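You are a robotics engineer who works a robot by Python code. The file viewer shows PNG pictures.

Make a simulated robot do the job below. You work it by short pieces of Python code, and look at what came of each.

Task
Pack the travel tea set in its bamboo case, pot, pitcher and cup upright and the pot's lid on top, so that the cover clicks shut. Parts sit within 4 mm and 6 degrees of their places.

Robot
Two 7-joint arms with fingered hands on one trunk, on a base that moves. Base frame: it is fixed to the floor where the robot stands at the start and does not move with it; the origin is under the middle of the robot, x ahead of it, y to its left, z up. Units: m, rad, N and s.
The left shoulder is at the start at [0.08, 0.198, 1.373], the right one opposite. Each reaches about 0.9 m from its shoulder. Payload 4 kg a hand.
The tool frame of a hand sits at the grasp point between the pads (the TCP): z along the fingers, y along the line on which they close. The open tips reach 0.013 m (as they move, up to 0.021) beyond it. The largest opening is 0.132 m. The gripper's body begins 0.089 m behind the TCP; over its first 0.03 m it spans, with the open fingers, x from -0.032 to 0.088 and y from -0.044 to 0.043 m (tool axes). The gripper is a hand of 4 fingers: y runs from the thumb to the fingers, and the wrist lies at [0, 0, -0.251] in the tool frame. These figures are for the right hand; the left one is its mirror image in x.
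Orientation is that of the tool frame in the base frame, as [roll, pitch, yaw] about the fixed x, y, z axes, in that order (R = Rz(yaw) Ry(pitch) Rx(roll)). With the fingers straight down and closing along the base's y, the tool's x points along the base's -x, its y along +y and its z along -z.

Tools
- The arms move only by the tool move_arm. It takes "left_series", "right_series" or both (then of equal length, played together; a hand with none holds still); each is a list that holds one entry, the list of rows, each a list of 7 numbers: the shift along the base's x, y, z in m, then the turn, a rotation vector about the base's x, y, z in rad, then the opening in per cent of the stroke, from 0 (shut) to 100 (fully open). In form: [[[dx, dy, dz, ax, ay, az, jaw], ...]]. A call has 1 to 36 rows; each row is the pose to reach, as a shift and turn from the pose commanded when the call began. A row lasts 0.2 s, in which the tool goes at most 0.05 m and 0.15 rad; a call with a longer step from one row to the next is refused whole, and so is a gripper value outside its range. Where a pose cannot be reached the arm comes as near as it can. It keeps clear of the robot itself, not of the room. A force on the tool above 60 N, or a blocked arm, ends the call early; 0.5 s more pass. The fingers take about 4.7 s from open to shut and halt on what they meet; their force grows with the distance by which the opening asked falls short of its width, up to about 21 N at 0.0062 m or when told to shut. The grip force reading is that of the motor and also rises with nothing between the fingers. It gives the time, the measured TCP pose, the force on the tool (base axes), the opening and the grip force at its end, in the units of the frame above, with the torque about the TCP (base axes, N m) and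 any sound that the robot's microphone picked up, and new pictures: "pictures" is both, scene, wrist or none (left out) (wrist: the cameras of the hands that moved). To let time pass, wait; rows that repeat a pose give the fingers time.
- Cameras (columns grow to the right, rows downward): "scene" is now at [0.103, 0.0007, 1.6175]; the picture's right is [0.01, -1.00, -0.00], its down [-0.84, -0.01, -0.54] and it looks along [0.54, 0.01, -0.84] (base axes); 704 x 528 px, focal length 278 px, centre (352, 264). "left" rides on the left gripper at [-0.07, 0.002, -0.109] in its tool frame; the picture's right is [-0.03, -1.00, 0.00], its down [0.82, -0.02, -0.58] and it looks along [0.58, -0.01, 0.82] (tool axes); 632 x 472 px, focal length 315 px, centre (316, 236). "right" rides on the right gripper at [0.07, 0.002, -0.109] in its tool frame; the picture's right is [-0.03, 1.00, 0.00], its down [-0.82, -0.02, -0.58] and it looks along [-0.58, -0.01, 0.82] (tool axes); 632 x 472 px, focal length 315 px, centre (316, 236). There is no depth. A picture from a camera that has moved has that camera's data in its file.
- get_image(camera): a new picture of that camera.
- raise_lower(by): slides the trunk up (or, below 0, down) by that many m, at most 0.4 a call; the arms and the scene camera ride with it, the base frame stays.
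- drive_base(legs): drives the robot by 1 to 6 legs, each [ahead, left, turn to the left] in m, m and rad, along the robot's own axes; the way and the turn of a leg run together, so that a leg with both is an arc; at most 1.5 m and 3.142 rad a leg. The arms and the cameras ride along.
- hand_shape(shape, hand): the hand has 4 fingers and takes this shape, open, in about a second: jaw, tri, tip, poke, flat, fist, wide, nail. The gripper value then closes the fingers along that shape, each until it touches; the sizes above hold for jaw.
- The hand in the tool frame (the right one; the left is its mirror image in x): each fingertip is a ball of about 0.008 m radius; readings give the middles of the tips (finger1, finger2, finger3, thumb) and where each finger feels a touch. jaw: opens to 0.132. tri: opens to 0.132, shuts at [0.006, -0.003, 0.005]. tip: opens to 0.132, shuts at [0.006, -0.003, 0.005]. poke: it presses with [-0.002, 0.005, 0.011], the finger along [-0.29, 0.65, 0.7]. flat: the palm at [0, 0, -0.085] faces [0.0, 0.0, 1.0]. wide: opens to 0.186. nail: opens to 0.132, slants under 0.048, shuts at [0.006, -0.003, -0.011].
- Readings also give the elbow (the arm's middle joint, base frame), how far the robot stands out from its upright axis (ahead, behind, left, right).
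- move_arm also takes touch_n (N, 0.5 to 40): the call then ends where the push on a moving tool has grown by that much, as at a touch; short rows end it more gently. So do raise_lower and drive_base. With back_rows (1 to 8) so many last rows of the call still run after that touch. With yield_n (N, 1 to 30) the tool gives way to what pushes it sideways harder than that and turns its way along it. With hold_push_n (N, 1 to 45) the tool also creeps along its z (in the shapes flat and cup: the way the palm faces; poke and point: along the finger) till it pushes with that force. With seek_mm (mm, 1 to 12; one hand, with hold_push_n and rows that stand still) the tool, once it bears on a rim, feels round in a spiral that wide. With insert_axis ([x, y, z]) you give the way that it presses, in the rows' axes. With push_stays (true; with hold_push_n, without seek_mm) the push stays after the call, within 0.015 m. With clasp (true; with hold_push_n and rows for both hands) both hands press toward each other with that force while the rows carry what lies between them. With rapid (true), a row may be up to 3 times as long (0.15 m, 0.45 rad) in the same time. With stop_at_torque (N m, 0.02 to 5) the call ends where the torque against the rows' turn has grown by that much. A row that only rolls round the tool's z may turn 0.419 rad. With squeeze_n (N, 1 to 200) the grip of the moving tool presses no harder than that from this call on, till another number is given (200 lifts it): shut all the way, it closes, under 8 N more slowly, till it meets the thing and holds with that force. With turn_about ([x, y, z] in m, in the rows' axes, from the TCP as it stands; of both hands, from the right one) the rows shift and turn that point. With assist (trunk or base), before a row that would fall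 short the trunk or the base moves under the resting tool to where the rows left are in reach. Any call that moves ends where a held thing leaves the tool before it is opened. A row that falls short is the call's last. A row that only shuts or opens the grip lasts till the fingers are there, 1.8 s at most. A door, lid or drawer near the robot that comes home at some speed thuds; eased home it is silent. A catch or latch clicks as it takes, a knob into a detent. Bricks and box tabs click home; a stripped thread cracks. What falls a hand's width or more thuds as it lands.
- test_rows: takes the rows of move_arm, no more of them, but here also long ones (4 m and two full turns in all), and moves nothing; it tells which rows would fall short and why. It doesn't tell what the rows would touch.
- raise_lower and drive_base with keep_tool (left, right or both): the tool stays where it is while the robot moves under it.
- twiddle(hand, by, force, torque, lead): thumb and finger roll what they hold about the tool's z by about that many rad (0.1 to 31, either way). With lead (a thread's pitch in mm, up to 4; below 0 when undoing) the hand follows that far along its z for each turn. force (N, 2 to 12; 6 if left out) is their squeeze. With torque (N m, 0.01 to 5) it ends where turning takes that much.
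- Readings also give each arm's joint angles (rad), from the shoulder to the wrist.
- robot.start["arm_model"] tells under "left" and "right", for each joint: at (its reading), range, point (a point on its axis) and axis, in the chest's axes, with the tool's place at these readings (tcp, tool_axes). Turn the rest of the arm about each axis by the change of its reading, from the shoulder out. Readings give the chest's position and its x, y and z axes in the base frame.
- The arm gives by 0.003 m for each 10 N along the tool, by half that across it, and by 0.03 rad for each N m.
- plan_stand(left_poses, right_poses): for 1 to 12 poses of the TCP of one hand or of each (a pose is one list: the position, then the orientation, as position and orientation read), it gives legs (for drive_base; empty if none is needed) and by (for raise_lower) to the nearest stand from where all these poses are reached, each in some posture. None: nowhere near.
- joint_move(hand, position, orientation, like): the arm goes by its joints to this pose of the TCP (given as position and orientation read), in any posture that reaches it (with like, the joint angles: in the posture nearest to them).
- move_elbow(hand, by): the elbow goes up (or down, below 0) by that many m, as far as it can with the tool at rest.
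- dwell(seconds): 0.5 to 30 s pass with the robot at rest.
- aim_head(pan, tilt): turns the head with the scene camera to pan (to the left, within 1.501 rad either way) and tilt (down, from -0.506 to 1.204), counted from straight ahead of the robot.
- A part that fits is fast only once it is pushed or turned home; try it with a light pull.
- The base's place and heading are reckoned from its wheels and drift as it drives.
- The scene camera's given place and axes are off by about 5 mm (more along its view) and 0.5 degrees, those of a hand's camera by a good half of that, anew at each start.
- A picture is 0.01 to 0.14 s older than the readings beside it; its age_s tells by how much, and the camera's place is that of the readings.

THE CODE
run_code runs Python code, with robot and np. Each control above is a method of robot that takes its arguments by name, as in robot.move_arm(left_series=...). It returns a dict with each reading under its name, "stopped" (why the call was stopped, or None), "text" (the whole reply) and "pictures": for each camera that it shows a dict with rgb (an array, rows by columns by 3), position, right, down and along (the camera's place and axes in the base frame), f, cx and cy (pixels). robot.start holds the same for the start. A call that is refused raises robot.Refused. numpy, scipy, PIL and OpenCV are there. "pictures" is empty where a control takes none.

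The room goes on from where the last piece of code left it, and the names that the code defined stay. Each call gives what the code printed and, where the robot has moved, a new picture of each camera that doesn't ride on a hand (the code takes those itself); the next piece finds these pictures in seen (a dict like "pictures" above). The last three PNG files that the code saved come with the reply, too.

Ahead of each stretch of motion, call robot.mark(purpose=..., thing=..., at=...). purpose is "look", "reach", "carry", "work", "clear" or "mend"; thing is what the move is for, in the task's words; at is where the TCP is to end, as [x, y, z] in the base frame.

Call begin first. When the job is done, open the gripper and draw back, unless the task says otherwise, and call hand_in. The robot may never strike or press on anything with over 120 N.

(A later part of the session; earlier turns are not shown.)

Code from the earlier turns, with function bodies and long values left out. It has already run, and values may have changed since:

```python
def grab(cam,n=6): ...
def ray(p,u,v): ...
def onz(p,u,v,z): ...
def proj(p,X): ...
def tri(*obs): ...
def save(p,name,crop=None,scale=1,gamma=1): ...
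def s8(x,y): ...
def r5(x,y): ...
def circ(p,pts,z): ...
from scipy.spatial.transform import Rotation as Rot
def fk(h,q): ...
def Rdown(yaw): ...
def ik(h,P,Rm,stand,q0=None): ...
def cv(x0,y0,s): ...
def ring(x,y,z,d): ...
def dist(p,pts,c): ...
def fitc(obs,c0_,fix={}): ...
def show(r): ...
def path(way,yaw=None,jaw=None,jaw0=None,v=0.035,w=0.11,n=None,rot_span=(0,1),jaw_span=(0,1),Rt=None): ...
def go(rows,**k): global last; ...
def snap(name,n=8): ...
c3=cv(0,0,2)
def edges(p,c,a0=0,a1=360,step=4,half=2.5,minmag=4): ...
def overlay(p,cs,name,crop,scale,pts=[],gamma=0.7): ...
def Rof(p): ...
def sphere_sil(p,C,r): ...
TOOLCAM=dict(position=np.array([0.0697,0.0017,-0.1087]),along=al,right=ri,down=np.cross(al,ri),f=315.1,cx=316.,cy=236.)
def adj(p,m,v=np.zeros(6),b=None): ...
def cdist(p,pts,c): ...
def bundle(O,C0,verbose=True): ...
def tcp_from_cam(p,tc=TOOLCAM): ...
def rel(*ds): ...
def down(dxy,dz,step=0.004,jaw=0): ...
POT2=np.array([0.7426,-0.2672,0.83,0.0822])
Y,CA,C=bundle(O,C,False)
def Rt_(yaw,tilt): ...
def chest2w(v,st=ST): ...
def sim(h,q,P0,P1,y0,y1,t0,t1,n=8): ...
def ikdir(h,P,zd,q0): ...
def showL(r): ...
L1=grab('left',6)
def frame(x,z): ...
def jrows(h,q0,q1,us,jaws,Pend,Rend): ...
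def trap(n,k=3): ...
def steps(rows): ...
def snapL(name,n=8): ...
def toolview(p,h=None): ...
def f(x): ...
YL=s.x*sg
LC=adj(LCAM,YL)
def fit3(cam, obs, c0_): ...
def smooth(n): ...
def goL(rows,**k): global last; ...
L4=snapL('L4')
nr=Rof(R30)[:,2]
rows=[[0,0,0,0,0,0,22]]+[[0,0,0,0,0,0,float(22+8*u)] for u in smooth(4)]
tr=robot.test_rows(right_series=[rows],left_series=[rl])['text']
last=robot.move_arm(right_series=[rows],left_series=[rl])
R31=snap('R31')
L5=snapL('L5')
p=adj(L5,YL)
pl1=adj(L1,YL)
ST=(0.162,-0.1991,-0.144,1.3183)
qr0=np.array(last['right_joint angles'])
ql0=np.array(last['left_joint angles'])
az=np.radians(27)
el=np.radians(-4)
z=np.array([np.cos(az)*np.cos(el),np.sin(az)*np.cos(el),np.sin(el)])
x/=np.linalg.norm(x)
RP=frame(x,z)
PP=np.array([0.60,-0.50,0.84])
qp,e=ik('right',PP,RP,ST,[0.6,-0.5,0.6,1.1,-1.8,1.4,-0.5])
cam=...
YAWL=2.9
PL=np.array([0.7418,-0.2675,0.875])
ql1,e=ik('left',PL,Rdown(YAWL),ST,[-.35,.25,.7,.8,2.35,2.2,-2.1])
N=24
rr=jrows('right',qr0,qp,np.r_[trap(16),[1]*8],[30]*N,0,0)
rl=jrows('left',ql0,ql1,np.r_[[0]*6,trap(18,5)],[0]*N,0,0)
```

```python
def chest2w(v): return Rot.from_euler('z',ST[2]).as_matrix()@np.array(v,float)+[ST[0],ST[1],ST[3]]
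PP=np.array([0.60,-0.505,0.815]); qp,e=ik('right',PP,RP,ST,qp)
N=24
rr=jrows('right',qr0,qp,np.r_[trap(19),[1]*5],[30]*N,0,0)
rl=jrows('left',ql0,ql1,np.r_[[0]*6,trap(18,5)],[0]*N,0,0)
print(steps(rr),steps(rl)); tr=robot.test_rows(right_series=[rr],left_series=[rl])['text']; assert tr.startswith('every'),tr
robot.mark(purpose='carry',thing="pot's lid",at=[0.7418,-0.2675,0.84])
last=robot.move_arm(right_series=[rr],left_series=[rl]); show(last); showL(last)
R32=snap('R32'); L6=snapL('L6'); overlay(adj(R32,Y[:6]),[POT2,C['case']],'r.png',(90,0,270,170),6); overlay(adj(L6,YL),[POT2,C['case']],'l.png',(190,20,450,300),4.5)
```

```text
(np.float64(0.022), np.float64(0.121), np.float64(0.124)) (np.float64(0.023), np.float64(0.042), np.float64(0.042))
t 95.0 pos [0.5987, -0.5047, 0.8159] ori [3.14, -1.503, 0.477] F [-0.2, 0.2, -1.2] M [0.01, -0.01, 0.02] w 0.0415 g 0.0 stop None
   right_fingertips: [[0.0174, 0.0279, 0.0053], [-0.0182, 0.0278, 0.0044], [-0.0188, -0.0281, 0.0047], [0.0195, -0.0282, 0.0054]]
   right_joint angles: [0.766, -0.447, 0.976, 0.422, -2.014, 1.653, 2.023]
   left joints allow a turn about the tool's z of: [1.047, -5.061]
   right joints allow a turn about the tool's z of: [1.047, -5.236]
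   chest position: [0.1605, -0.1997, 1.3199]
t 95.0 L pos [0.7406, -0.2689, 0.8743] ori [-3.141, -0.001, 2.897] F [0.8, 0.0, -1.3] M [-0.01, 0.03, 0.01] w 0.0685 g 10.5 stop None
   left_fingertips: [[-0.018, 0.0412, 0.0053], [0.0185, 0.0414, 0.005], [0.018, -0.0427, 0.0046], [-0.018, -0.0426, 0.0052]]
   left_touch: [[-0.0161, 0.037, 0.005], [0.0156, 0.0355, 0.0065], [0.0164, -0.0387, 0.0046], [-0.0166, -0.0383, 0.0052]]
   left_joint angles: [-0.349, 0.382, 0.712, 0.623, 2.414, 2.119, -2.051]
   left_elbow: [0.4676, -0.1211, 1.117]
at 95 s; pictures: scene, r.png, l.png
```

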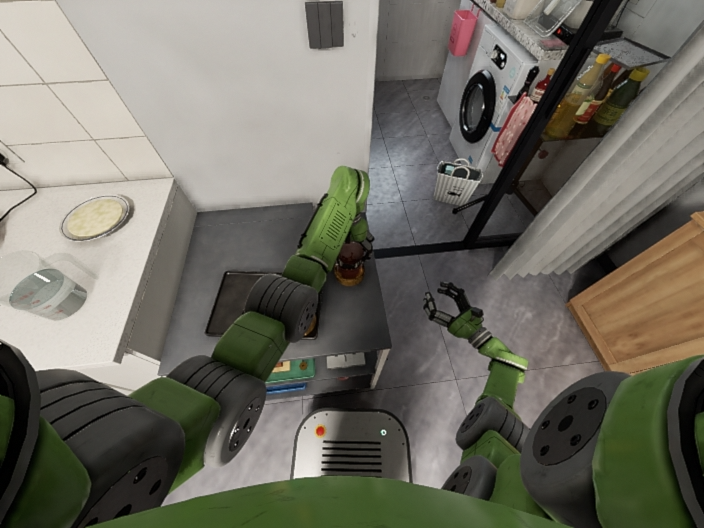

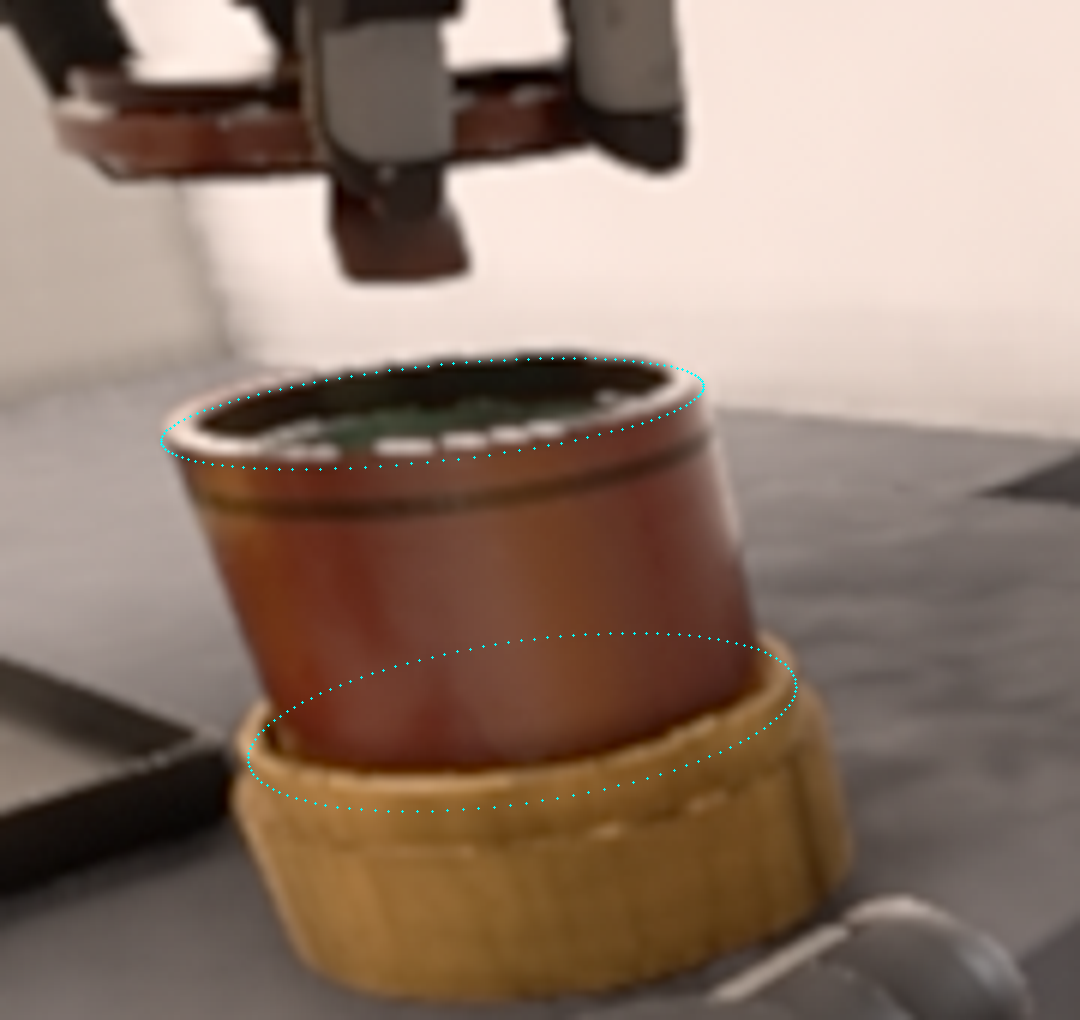

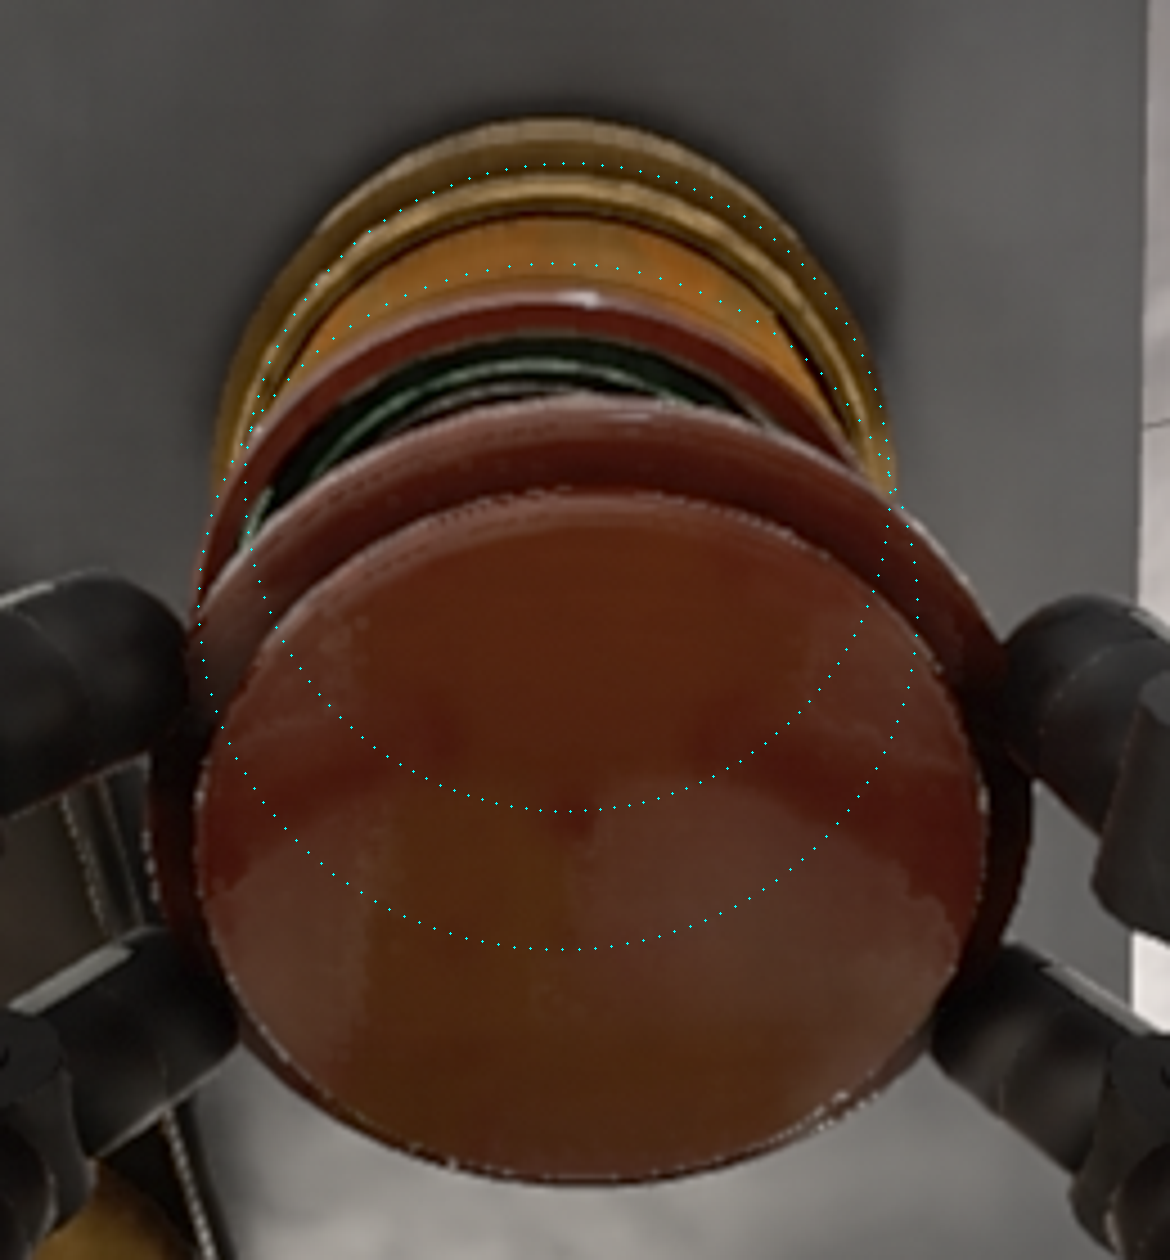

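```python
c=cv(190,20,4.5); p=adj(L6,YL)
pp=c([(197,590),(252,432),(350,340),(450,300),(555,286),(670,303),(780,365),(860,460)])
print('pot',fitc([(p,pp)],POT2,{2:.8305}),fitc([(p,pp)],POT2,{2:.8305,3:.0824}))
print('pit',fitc([(p,c([(272,500),(345,410),(445,356),(555,338),(665,357),(745,405)]))],POT2,{2:.822,3:.0718}))
print('case',fitc([(p,c([(230,460),(270,345),(350,250),(450,193),(560,173),(680,195),(780,265),(855,370),(885,470)]))],C['case'],{2:.7825}))
t,Rm=tcp_from_cam(p,LC); print('tcp',t,'lid',t+Rm@[0,-0.0009,0.006])
print('lid',fitc([(p,c([(147,830),(200,612),(380,442),(595,391),(800,440),(975,597),(1033,830),(900,1085),(280,1085)]))],[.74,-.267,.87,.082],{3:.082}))
```

```text
pot (array([ 0.7414, -0.2659,  0.8305,  0.0815]), 0.36) (array([ 0.7409, -0.2659,  0.8305,  0.0824]), 0.45)
pit (array([ 0.74  , -0.2653,  0.822 ,  0.0718]), 0.61)
case (array([ 0.7397, -0.2662,  0.7825,  0.0938]), 0.42)
tcp [ 0.73936862 -0.26839693  0.87608777] lid [ 0.73916545 -0.26928132  0.87008873]
lid (array([ 0.7393, -0.2696,  0.8717,  0.082 ]), 1.26)
at 95 s; pictures: none, as the robot has not moved
```

```python
goL(down([0.0015,0.0035],-0.037,step=0.0042),touch_n=3)
R33=snap('R33'); L7=snapL('L7'); overlay(adj(R33,Y[:6]),[],'r.png',(90,0,270,170),6); overlay(adj(L7,YL),[],'l.png',(190,20,450,300),4.5,gamma=0.6)
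```

```text
t 97.2 L pos [0.7435, -0.2658, 0.8401] ori [-3.141, 0.001, 2.897] F [-0.4, 0.1, 1.5] M [0.02, -0.01, -0.01] w 0.0684 g 9.7 stop None
   left_fingertips: [[-0.018, 0.0412, 0.0053], [0.0185, 0.0414, 0.005], [0.018, -0.0427, 0.0046], [-0.018, -0.0426, 0.0052]]
   left_touch: [[-0.0154, 0.0368, 0.0058], [0.0166, 0.0357, 0.0051], [0.0157, -0.0384, 0.0052], [-0.0163, -0.0377, 0.0053]]
   left_joint angles: [-0.34, 0.41, 0.609, 0.618, 2.482, 1.997, -1.991]
   left_elbow: [0.4684, -0.1229, 1.1059]
at 97 s; pictures: scene, r.png, l.png
```

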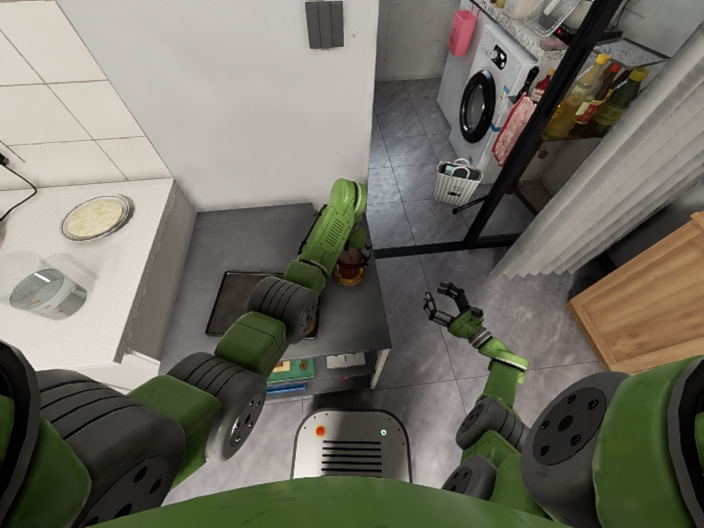

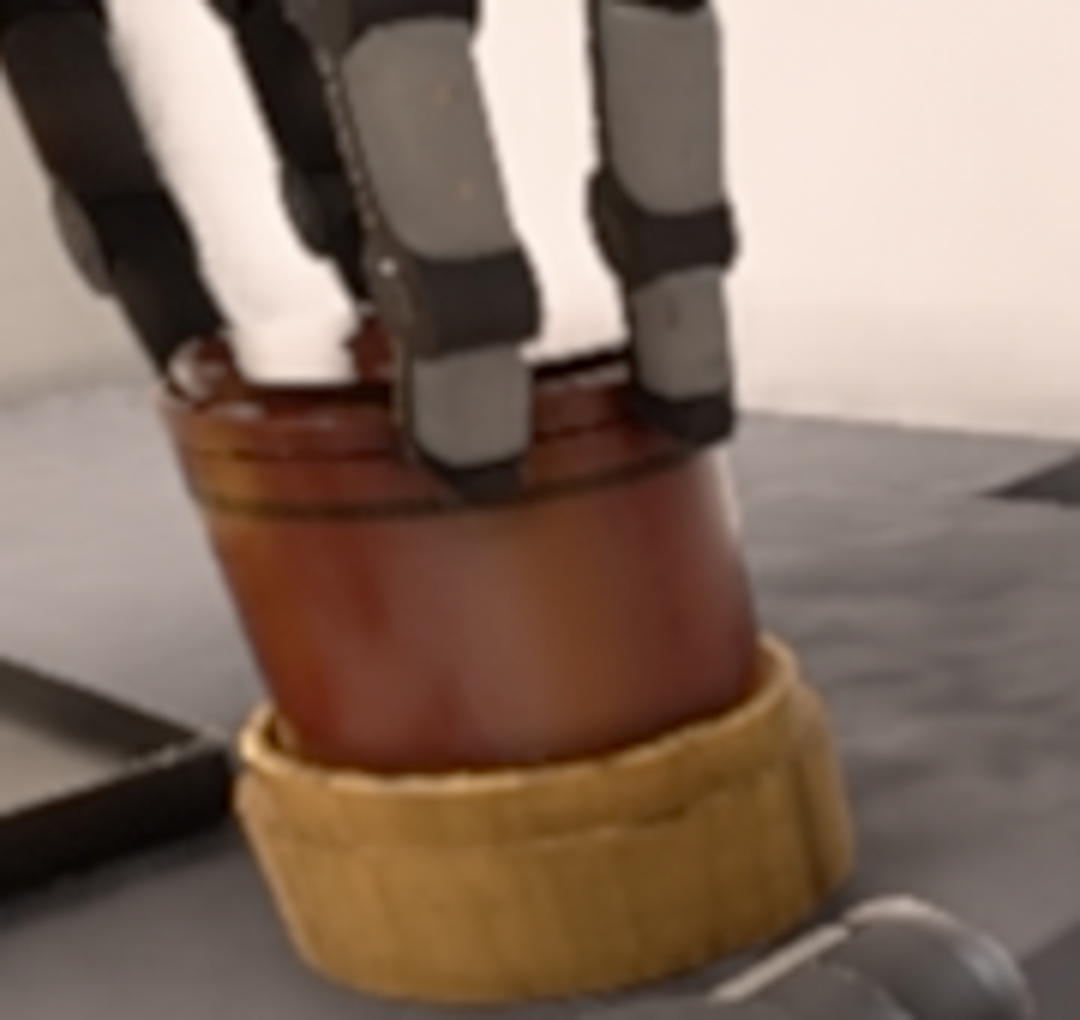

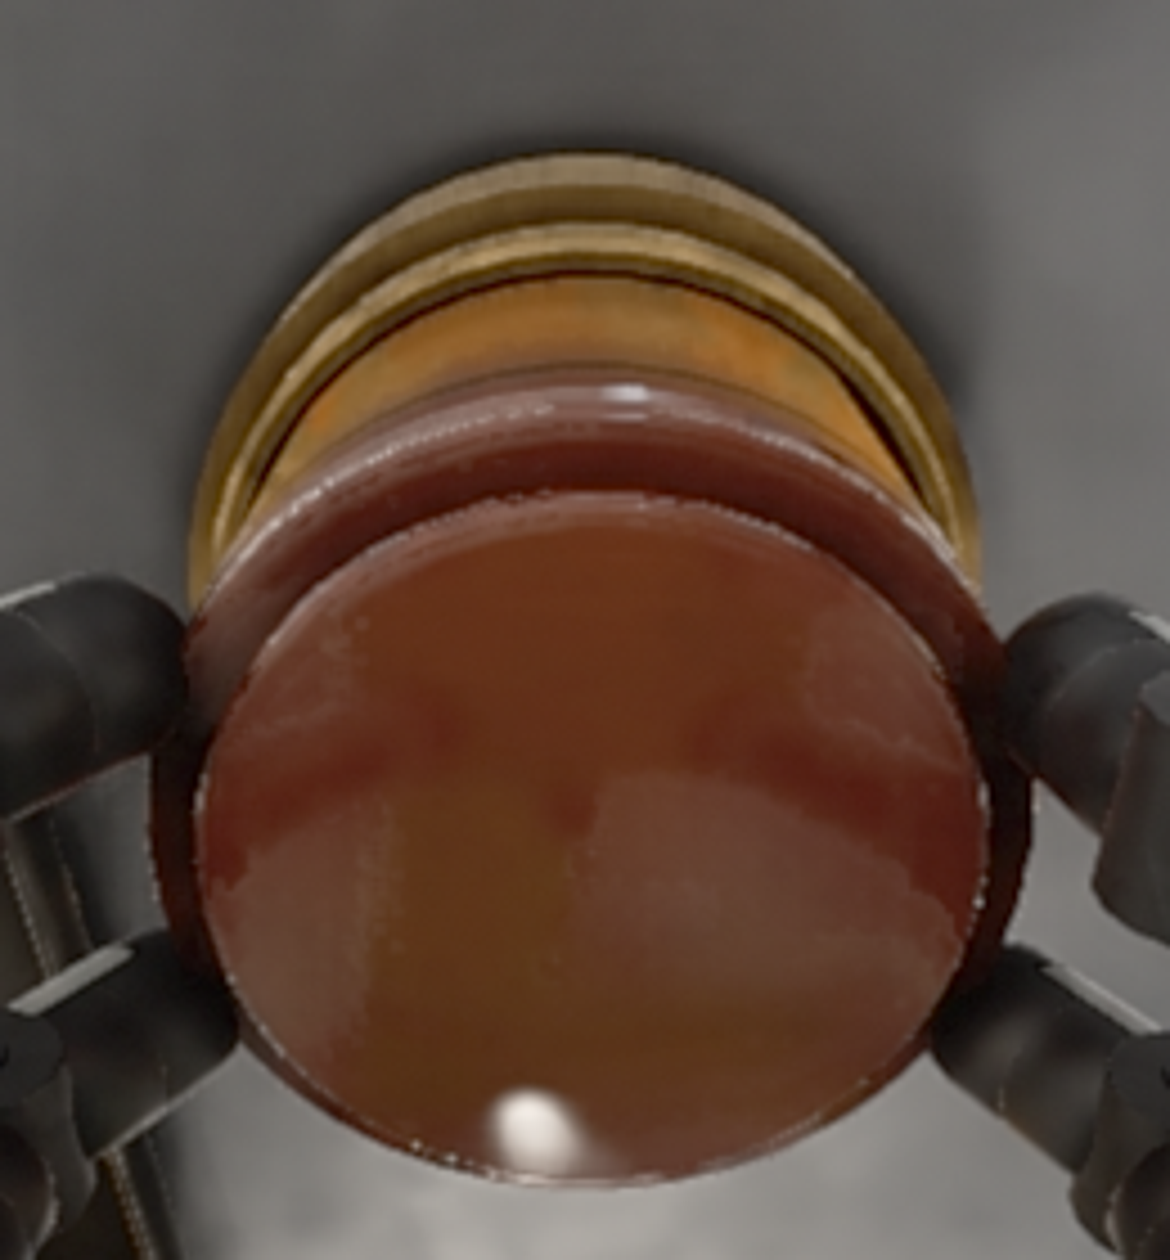

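```python
robot.mark(purpose='clear',thing="pot's lid",at=[0.743,-0.266,0.875])
goL([[0,0,0,0,0,0,66]]+[[0,0,0.036*u,0,0,0,66+10*u] for u in smooth(4)])
R34=snap('R34'); L8=snapL('L8'); overlay(adj(R34,Y[:6]),[],'r.png',(90,0,270,170),6); overlay(adj(L8,YL),[],'l.png',(210,30,430,260),5.5,gamma=0.6)
```

```text
t 99.7 L pos [0.7422, -0.2644, 0.8748] ori [-3.141, 0.001, 2.897] F [-0.2, -0.1, -0.5] M [-0.01, 0.02, 0.02] w 0.0989 g 0.1 stop None
   left_fingertips: [[-0.0183, 0.0584, 0.0054], [0.0186, 0.0576, 0.0056], [0.0185, -0.0584, 0.0068], [-0.0179, -0.0579, 0.0048]]
   left_joint angles: [-0.34, 0.38, 0.71, 0.627, 2.416, 2.117, -2.058]
   left_elbow: [0.4659, -0.1161, 1.1178]
at 100 s; pictures: scene, r.png, l.png
```

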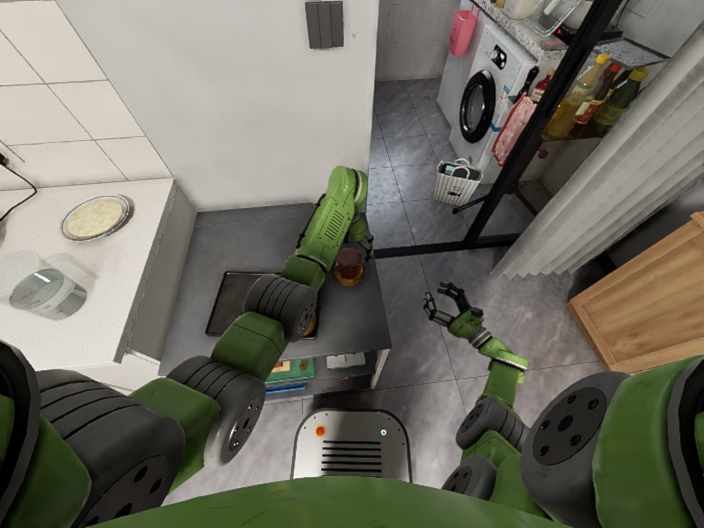

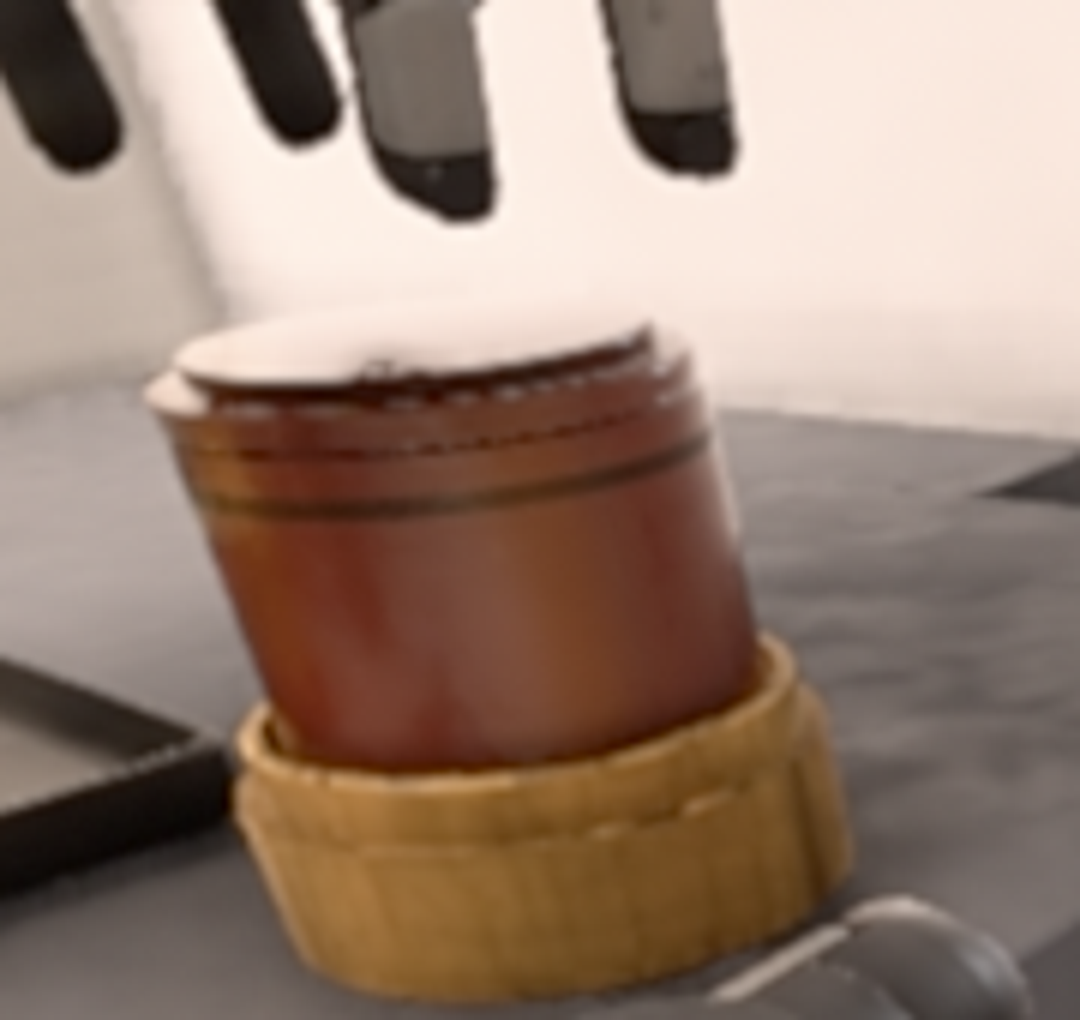

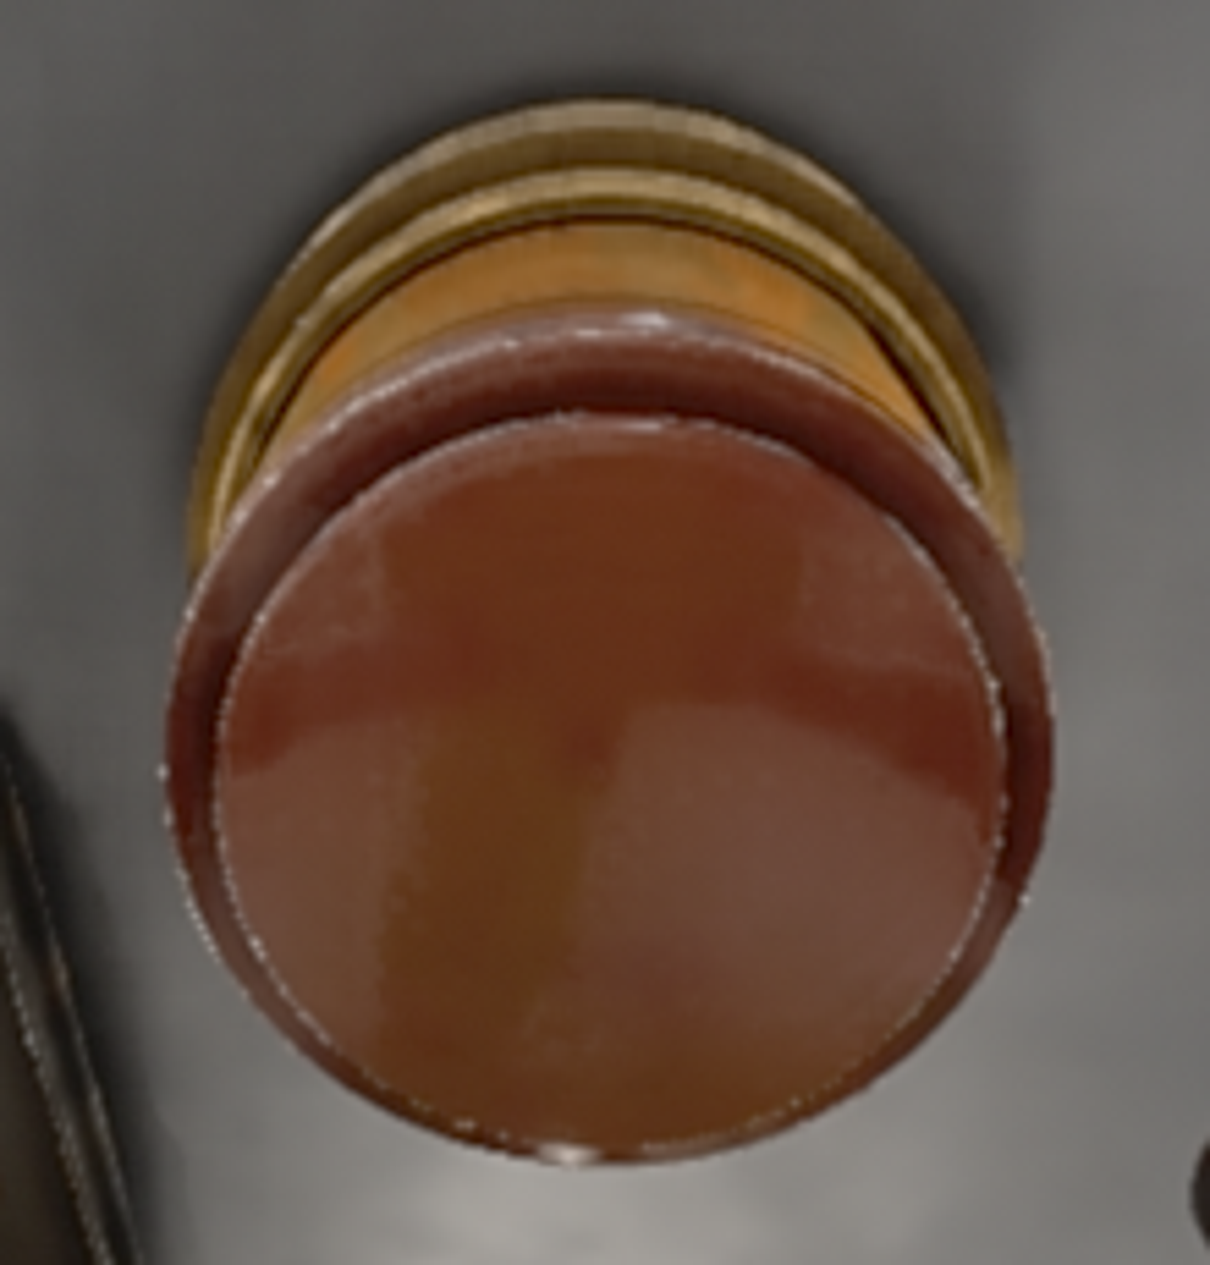

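```python
def pathL(way,**k):
    global last
    keep=last; last=dict(keep,right_position=keep['left_position'],right_orientation=keep['left_orientation'])
    try: return path(way,**k)
    finally: last=keep
c=cv(210,30,5.5); p=adj(L8,YL)
print('case L8',fitc([(p,c([(208,530),(245,400),(340,278),(470,195),(610,168),(760,195),(880,280),(965,395),(1000,510)]))],C['case'],{2:.7825}),tcp_from_cam(p,LC)[0])
print('lid L8',fitc([(p,c([(163,770),(268,478),(420,358),(610,315),(800,358),(950,470),(1056,750),(870,1088),(610,1166),(340,1082)]))],[.74,-.267,.836,.082],{3:.082}))
c=cv(190,20,4.5); p=adj(L7,YL)
print('case L7',fitc([(p,c([(212,560),(250,425),(340,315),(460,245),(590,222),(730,247),(840,320),(925,430),(962,540)]))],C['case'],{2:.7825}),tcp_from_cam(p,LC)[0])
rows=pathL([[0.67,-0.18,0.886],[0.603,-0.106,0.88],[0.5925,-0.095,0.858]],yaw=2.897,jaw=87,jaw0=76,v=0.04)
tr=robot.test_rows(left_series=[rows])['text']; assert tr.startswith('every'),tr
robot.mark(purpose='reach',thing='cover',at=[0.5925,-0.095,0.808])
goL(rows)
L9=snapL('L9'); overlay(adj(L9,YL),[C['cov'],C['covknob']],'l.png',(170,40,470,290),4.3,gamma=0.7)
```

```text
case L8 (array([ 0.7404, -0.2661,  0.7825,  0.0922]), 0.4) [ 0.74090796 -0.26431328  0.87403941]
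lid L8 (array([ 0.7409, -0.2659,  0.835 ,  0.082 ]), 0.66)
case L7 (array([ 0.7417, -0.2668,  0.7825,  0.0914]), 0.38) [ 0.74159615 -0.26532214  0.83976374]
t 102.4 L pos [0.5933, -0.0967, 0.8585] ori [3.139, -0.003, 2.896] F [0.2, 0.1, -0.1] M [-0.02, 0.01, 0.03] w 0.1146 g 0.0 stop None
   left_fingertips: [[-0.0173, 0.0654, 0.0059], [0.0173, 0.0645, 0.0052], [0.0178, -0.0647, 0.0061], [-0.0184, -0.0655, 0.0048]]
   left_joint angles: [-0.103, -0.602, 1.236, 1.196, 2.288, 2.313, -2.419]
   left_elbow: [0.2976, -0.0227, 1.0673]
at 102 s; pictures: scene, l.png
```

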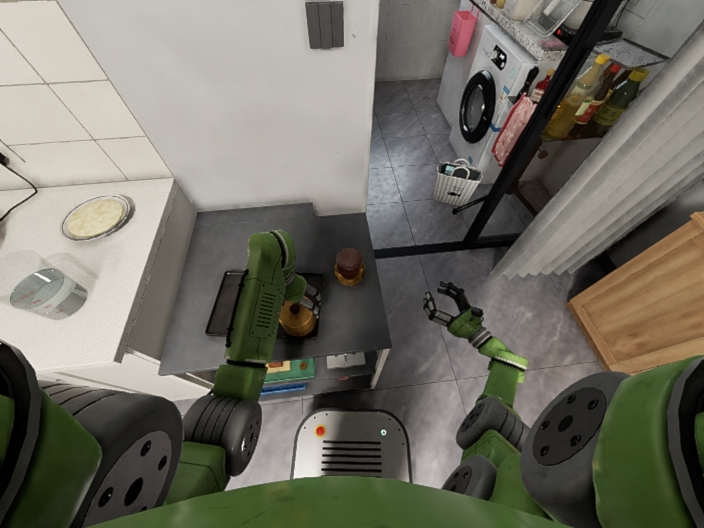

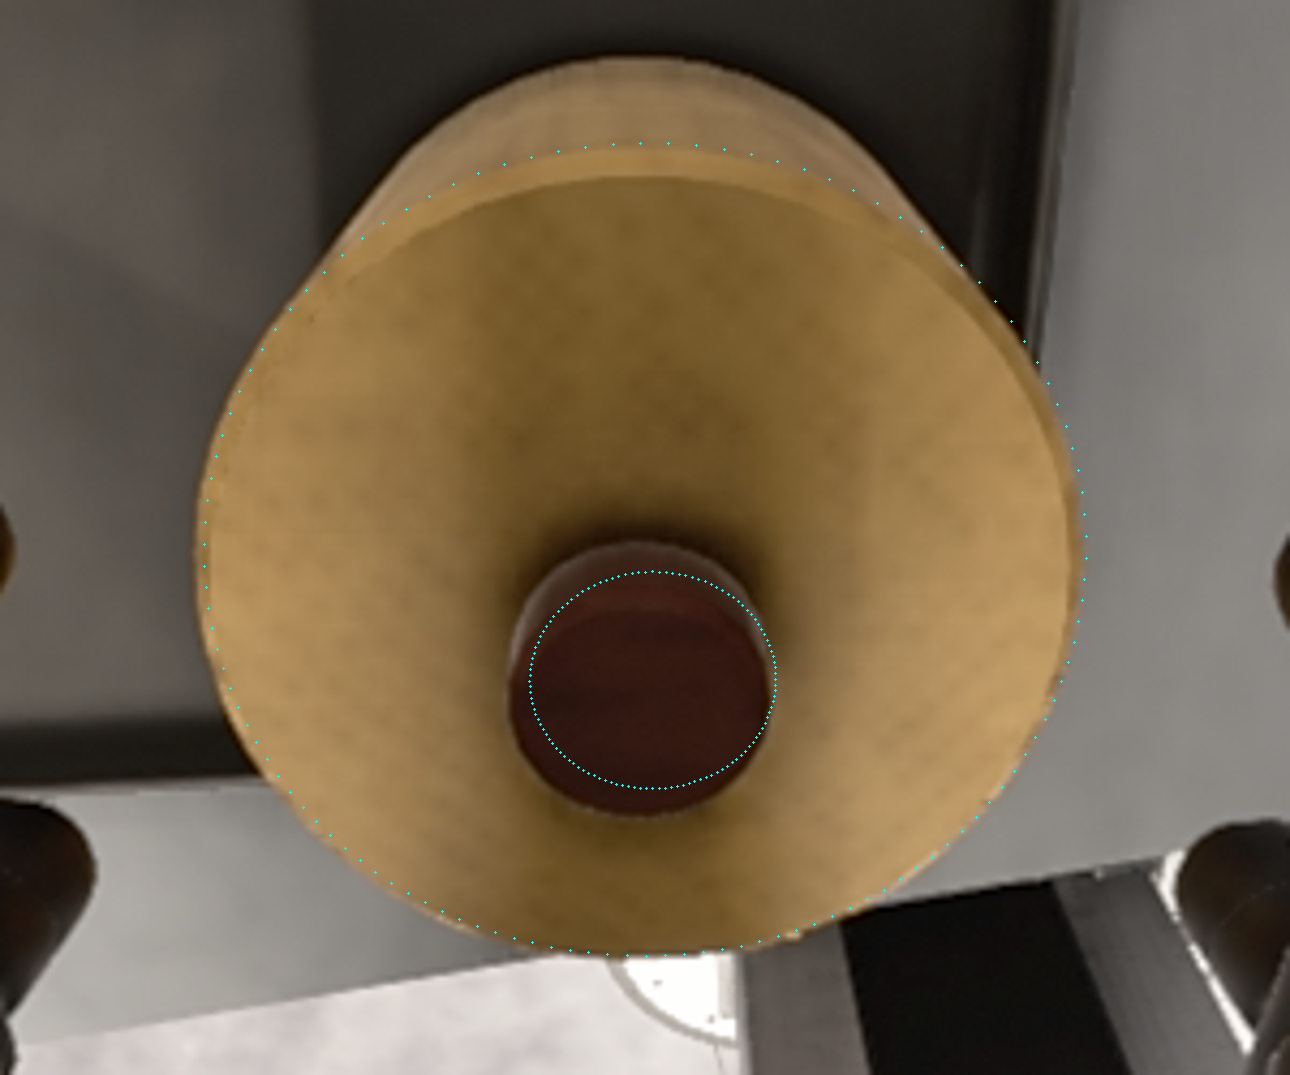

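```python
c=cv(170,40,4.3); p=adj(L9,YL)
cf=fitc([(p,c([(194,550),(270,325),(450,188),(640,148),(850,195),(1010,325),(1083,550),(995,797),(800,937),(640,959),(450,925),(275,785)]))],C['cov'],{2:.8268}); t,Rm=tcp_from_cam(p,LC); print(cf,t)
d=np.r_[cf[0][:2],0.809]-t; print(d); assert np.linalg.norm(d[:2])<0.005
rows=[np.r_[d[:2]*min(1,2*u),d[2]*u,0,0,0,87-7*u] for u in smooth(5)]
goL(rows+[np.r_[rows[-1][:6],0]],squeeze_n=21)
L10=snapL('L10'); save(L10,'l.png',None,2,0.7)
```

```text
(array([ 0.5917, -0.0954,  0.8268,  0.0999]), 0.45) [ 0.59387959 -0.09581366  0.85887515]
[-0.00217959  0.00041366 -0.04987515]
t 105.4 L pos [0.5916, -0.0961, 0.8082] ori [3.139, -0.003, 2.896] F [-1.0, 0.1, -0.9] M [-0.02, -0.01, -0.01] w 0.0866 g 21.1 stop None
   left_fingertips: [[-0.0178, 0.0534, 0.0056], [0.0181, 0.0514, 0.005], [0.0182, -0.0494, 0.0046], [-0.019, -0.0511, 0.0054]]
   left_touch: [[-0.0164, 0.0482, 0.0048], [0.0165, 0.0462, 0.0051], [0.0171, -0.0469, 0.0047], [-0.0173, -0.0468, 0.005]]
   left_joint angles: [-0.103, -0.55, 1.077, 1.197, 2.4, 2.138, -2.309]
   left_elbow: [0.2901, -0.0213, 1.0491]
at 105 s; pictures: scene, l.png
```

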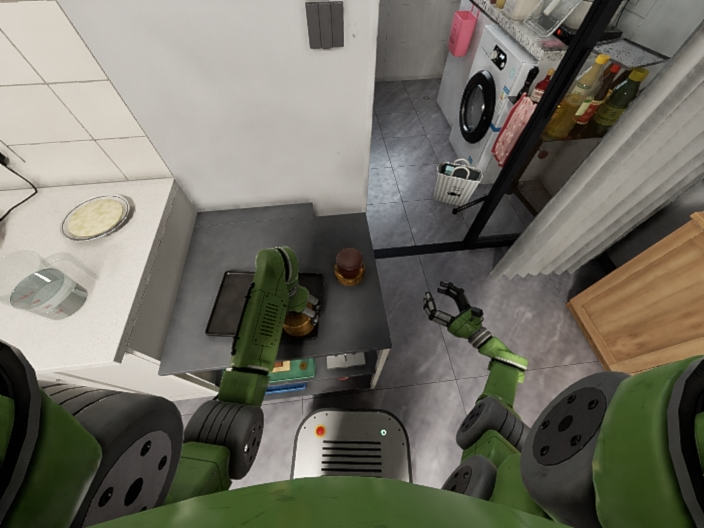

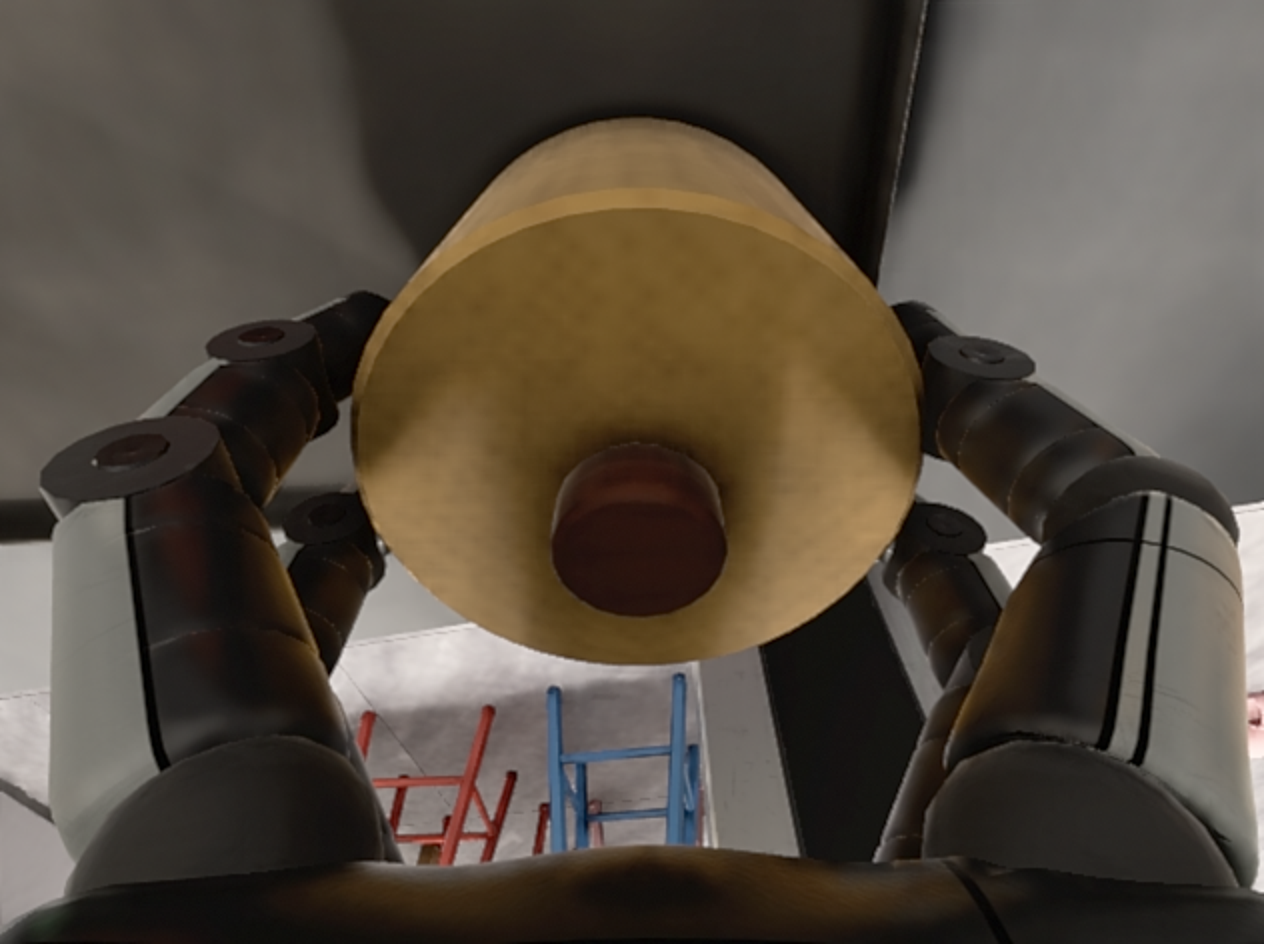

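```python
p0=np.array(last['left_position'])
rows=pathL([p0+[0.002,-0.002,0.045],[0.618,-0.125,0.908],[0.67,-0.185,0.93],[0.732,-0.254,0.927],[0.7422,-0.2665,0.912]],yaw=2.897,jaw=0,v=0.035)
tr=robot.test_rows(left_series=[rows])['text']; assert tr.startswith('every'),tr
robot.mark(purpose='carry',thing='cover',at=[0.7422,-0.2665,0.84])
goL(rows)
R35=snap('R35'); L11=snapL('L11'); overlay(adj(R35,Y[:6]),[],'r.png',(90,0,270,170),6); overlay(adj(L11,YL),[],'l.png',(220,20,420,160),6.5,gamma=0.7)
```

```text
t 108.6 L pos [0.7406, -0.2669, 0.9124] ori [3.14, 0.0, 2.897] F [-0.6, 0.8, -0.7] M [-0.01, 0.0, 0.0] w 0.0863 g 21.6 stop None
   left_fingertips: [[-0.0178, 0.0534, 0.0056], [0.0181, 0.0514, 0.005], [0.0182, -0.0494, 0.0046], [-0.019, -0.0511, 0.0054]]
   left_touch: [[-0.0166, 0.0482, 0.0047], [0.0174, 0.0459, 0.0052], [0.0166, -0.0473, 0.0044], [-0.0164, -0.0471, 0.005]]
   left_joint angles: [-0.344, 0.374, 0.796, 0.63, 2.328, 2.255, -2.14]
   left_elbow: [0.4654, -0.1226, 1.1319]
at 109 s; pictures: scene, r.png, l.png
```

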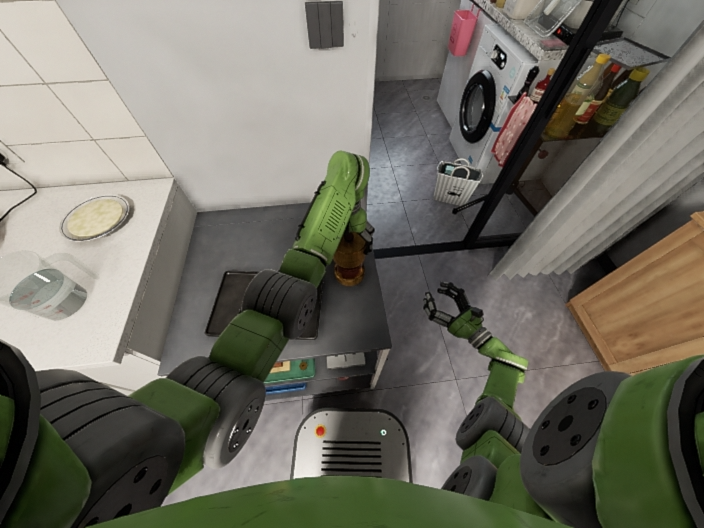

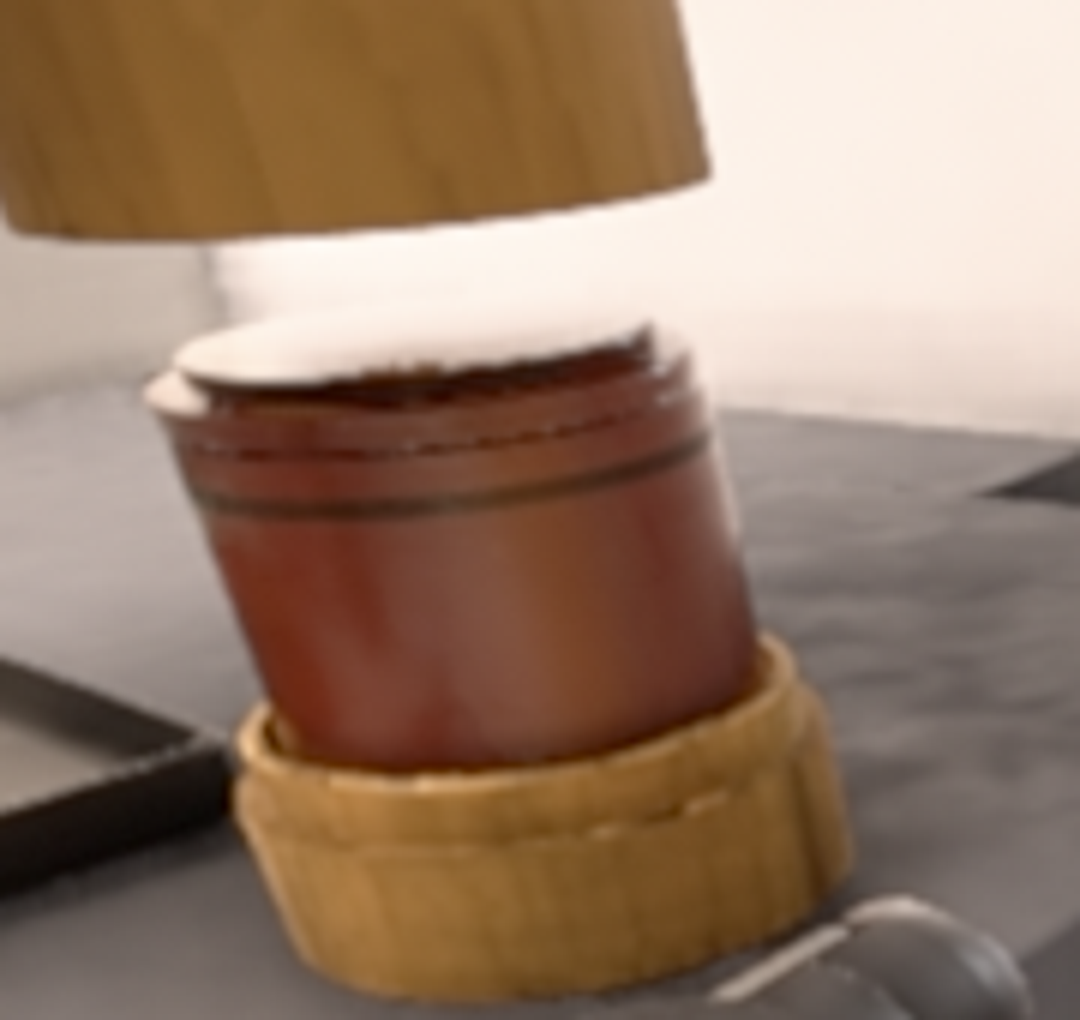

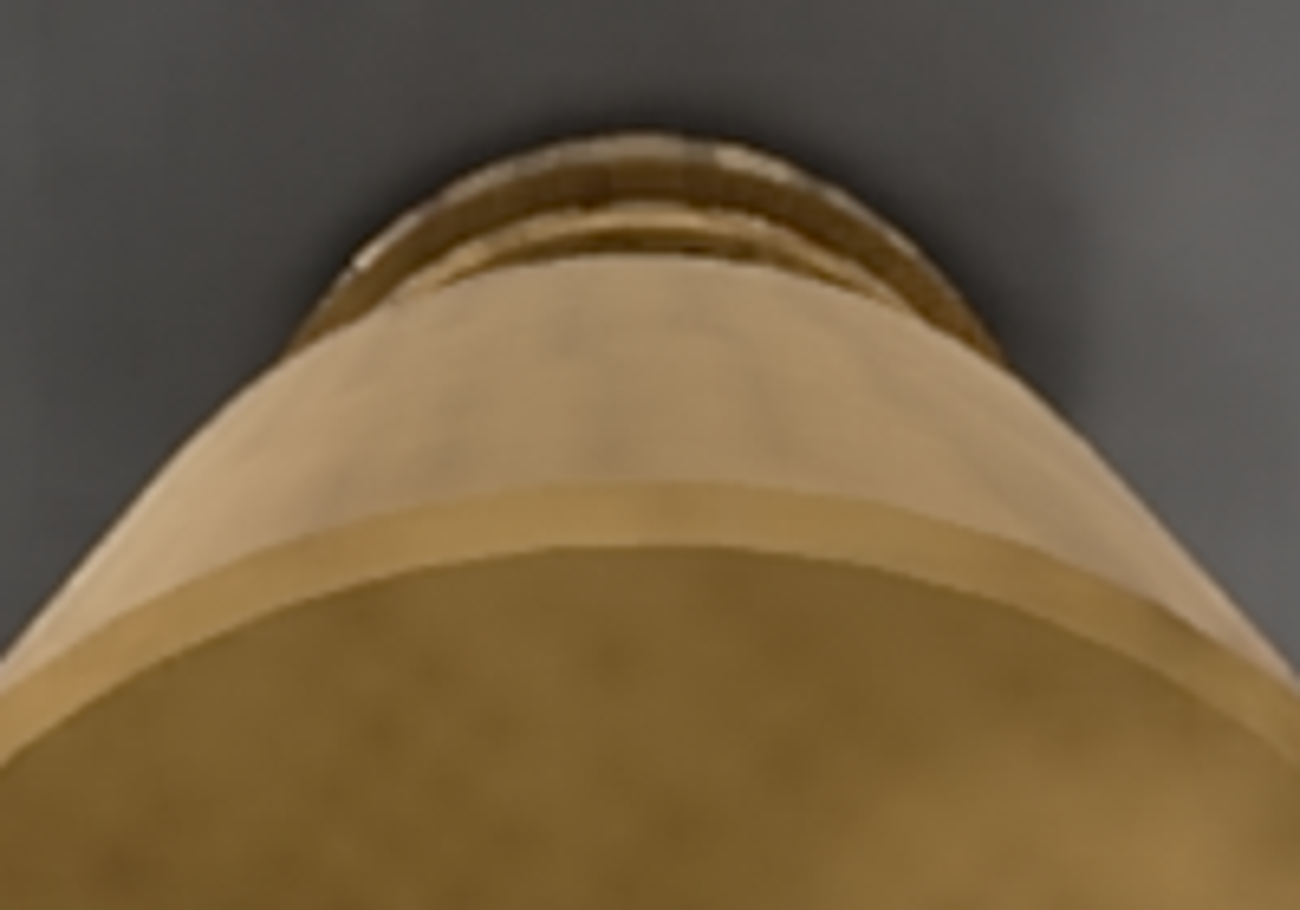

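```python
c=cv(220,20,6.5); p=adj(L11,YL); t,Rm=tcp_from_cam(p,LC)
COVB=c([(200,428),(290,353),(400,297),(520,263),(640,253),(780,266),(900,305),(1010,367),(1090,437)])
a=fitc([(p,COVB)],[.74,-.267,.854,.1],{2:t[2]-.058,3:.1})
b=fitc([(p,c([(295,335),(355,255),(440,187),(540,143),(645,130),(760,146),(860,197),(935,262),(995,345)]))],[.74,-.267,.771,.1],{2:.765,3:.1})
b2=fitc([(p,c([(410,280),(490,232),(570,207),(645,200),(730,209),(820,245),(885,290)]))],[.74,-.267,.771,.1],{2:.7825,3:.0925})
print(t,a,b,b2)
dxy=(b[0][:2]+b2[0][:2])/2-a[0][:2]; print(dxy); assert np.linalg.norm(dxy)<0.004
goL(down(dxy,-0.066,step=0.005),touch_n=3)
R36=snap('R36'); L12=snapL('L12'); overlay(adj(R36,Y[:6]),[],'r.png',(90,0,270,170),6); overlay(adj(L12,YL),[],'l.png',(220,20,420,160),6.5,gamma=0.7)
```

```text
[ 0.740266   -0.26579764  0.91136928] (array([ 0.7409, -0.2661,  0.8534,  0.1   ]), 0.63) (array([ 0.742 , -0.2669,  0.765 ,  0.1   ]), 0.54) (array([ 0.741 , -0.2665,  0.7825,  0.0925]), 0.4)
[ 0.0006 -0.0006]
t 111.9 L pos [0.7415, -0.2684, 0.8467] ori [-3.141, 0.0, 2.897] F [0.1, -0.2, -0.5] M [0.0, 0.0, 0.01] w 0.0862 g 20.7 stop None
   left_fingertips: [[-0.0178, 0.0534, 0.0056], [0.0181, 0.0514, 0.005], [0.0182, -0.0494, 0.0046], [-0.019, -0.0511, 0.0054]]
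   left_touch: [[-0.0167, 0.0487, 0.0054], [0.0165, 0.0466, 0.0042], [0.0158, -0.0465, 0.0051], [-0.017, -0.0468, 0.0053]]
   left_joint angles: [-0.346, 0.415, 0.6, 0.641, 2.461, 2.032, -2.005]
   left_elbow: [0.4679, -0.1227, 1.1078]
at 112 s; pictures: scene, r.png, l.png
```

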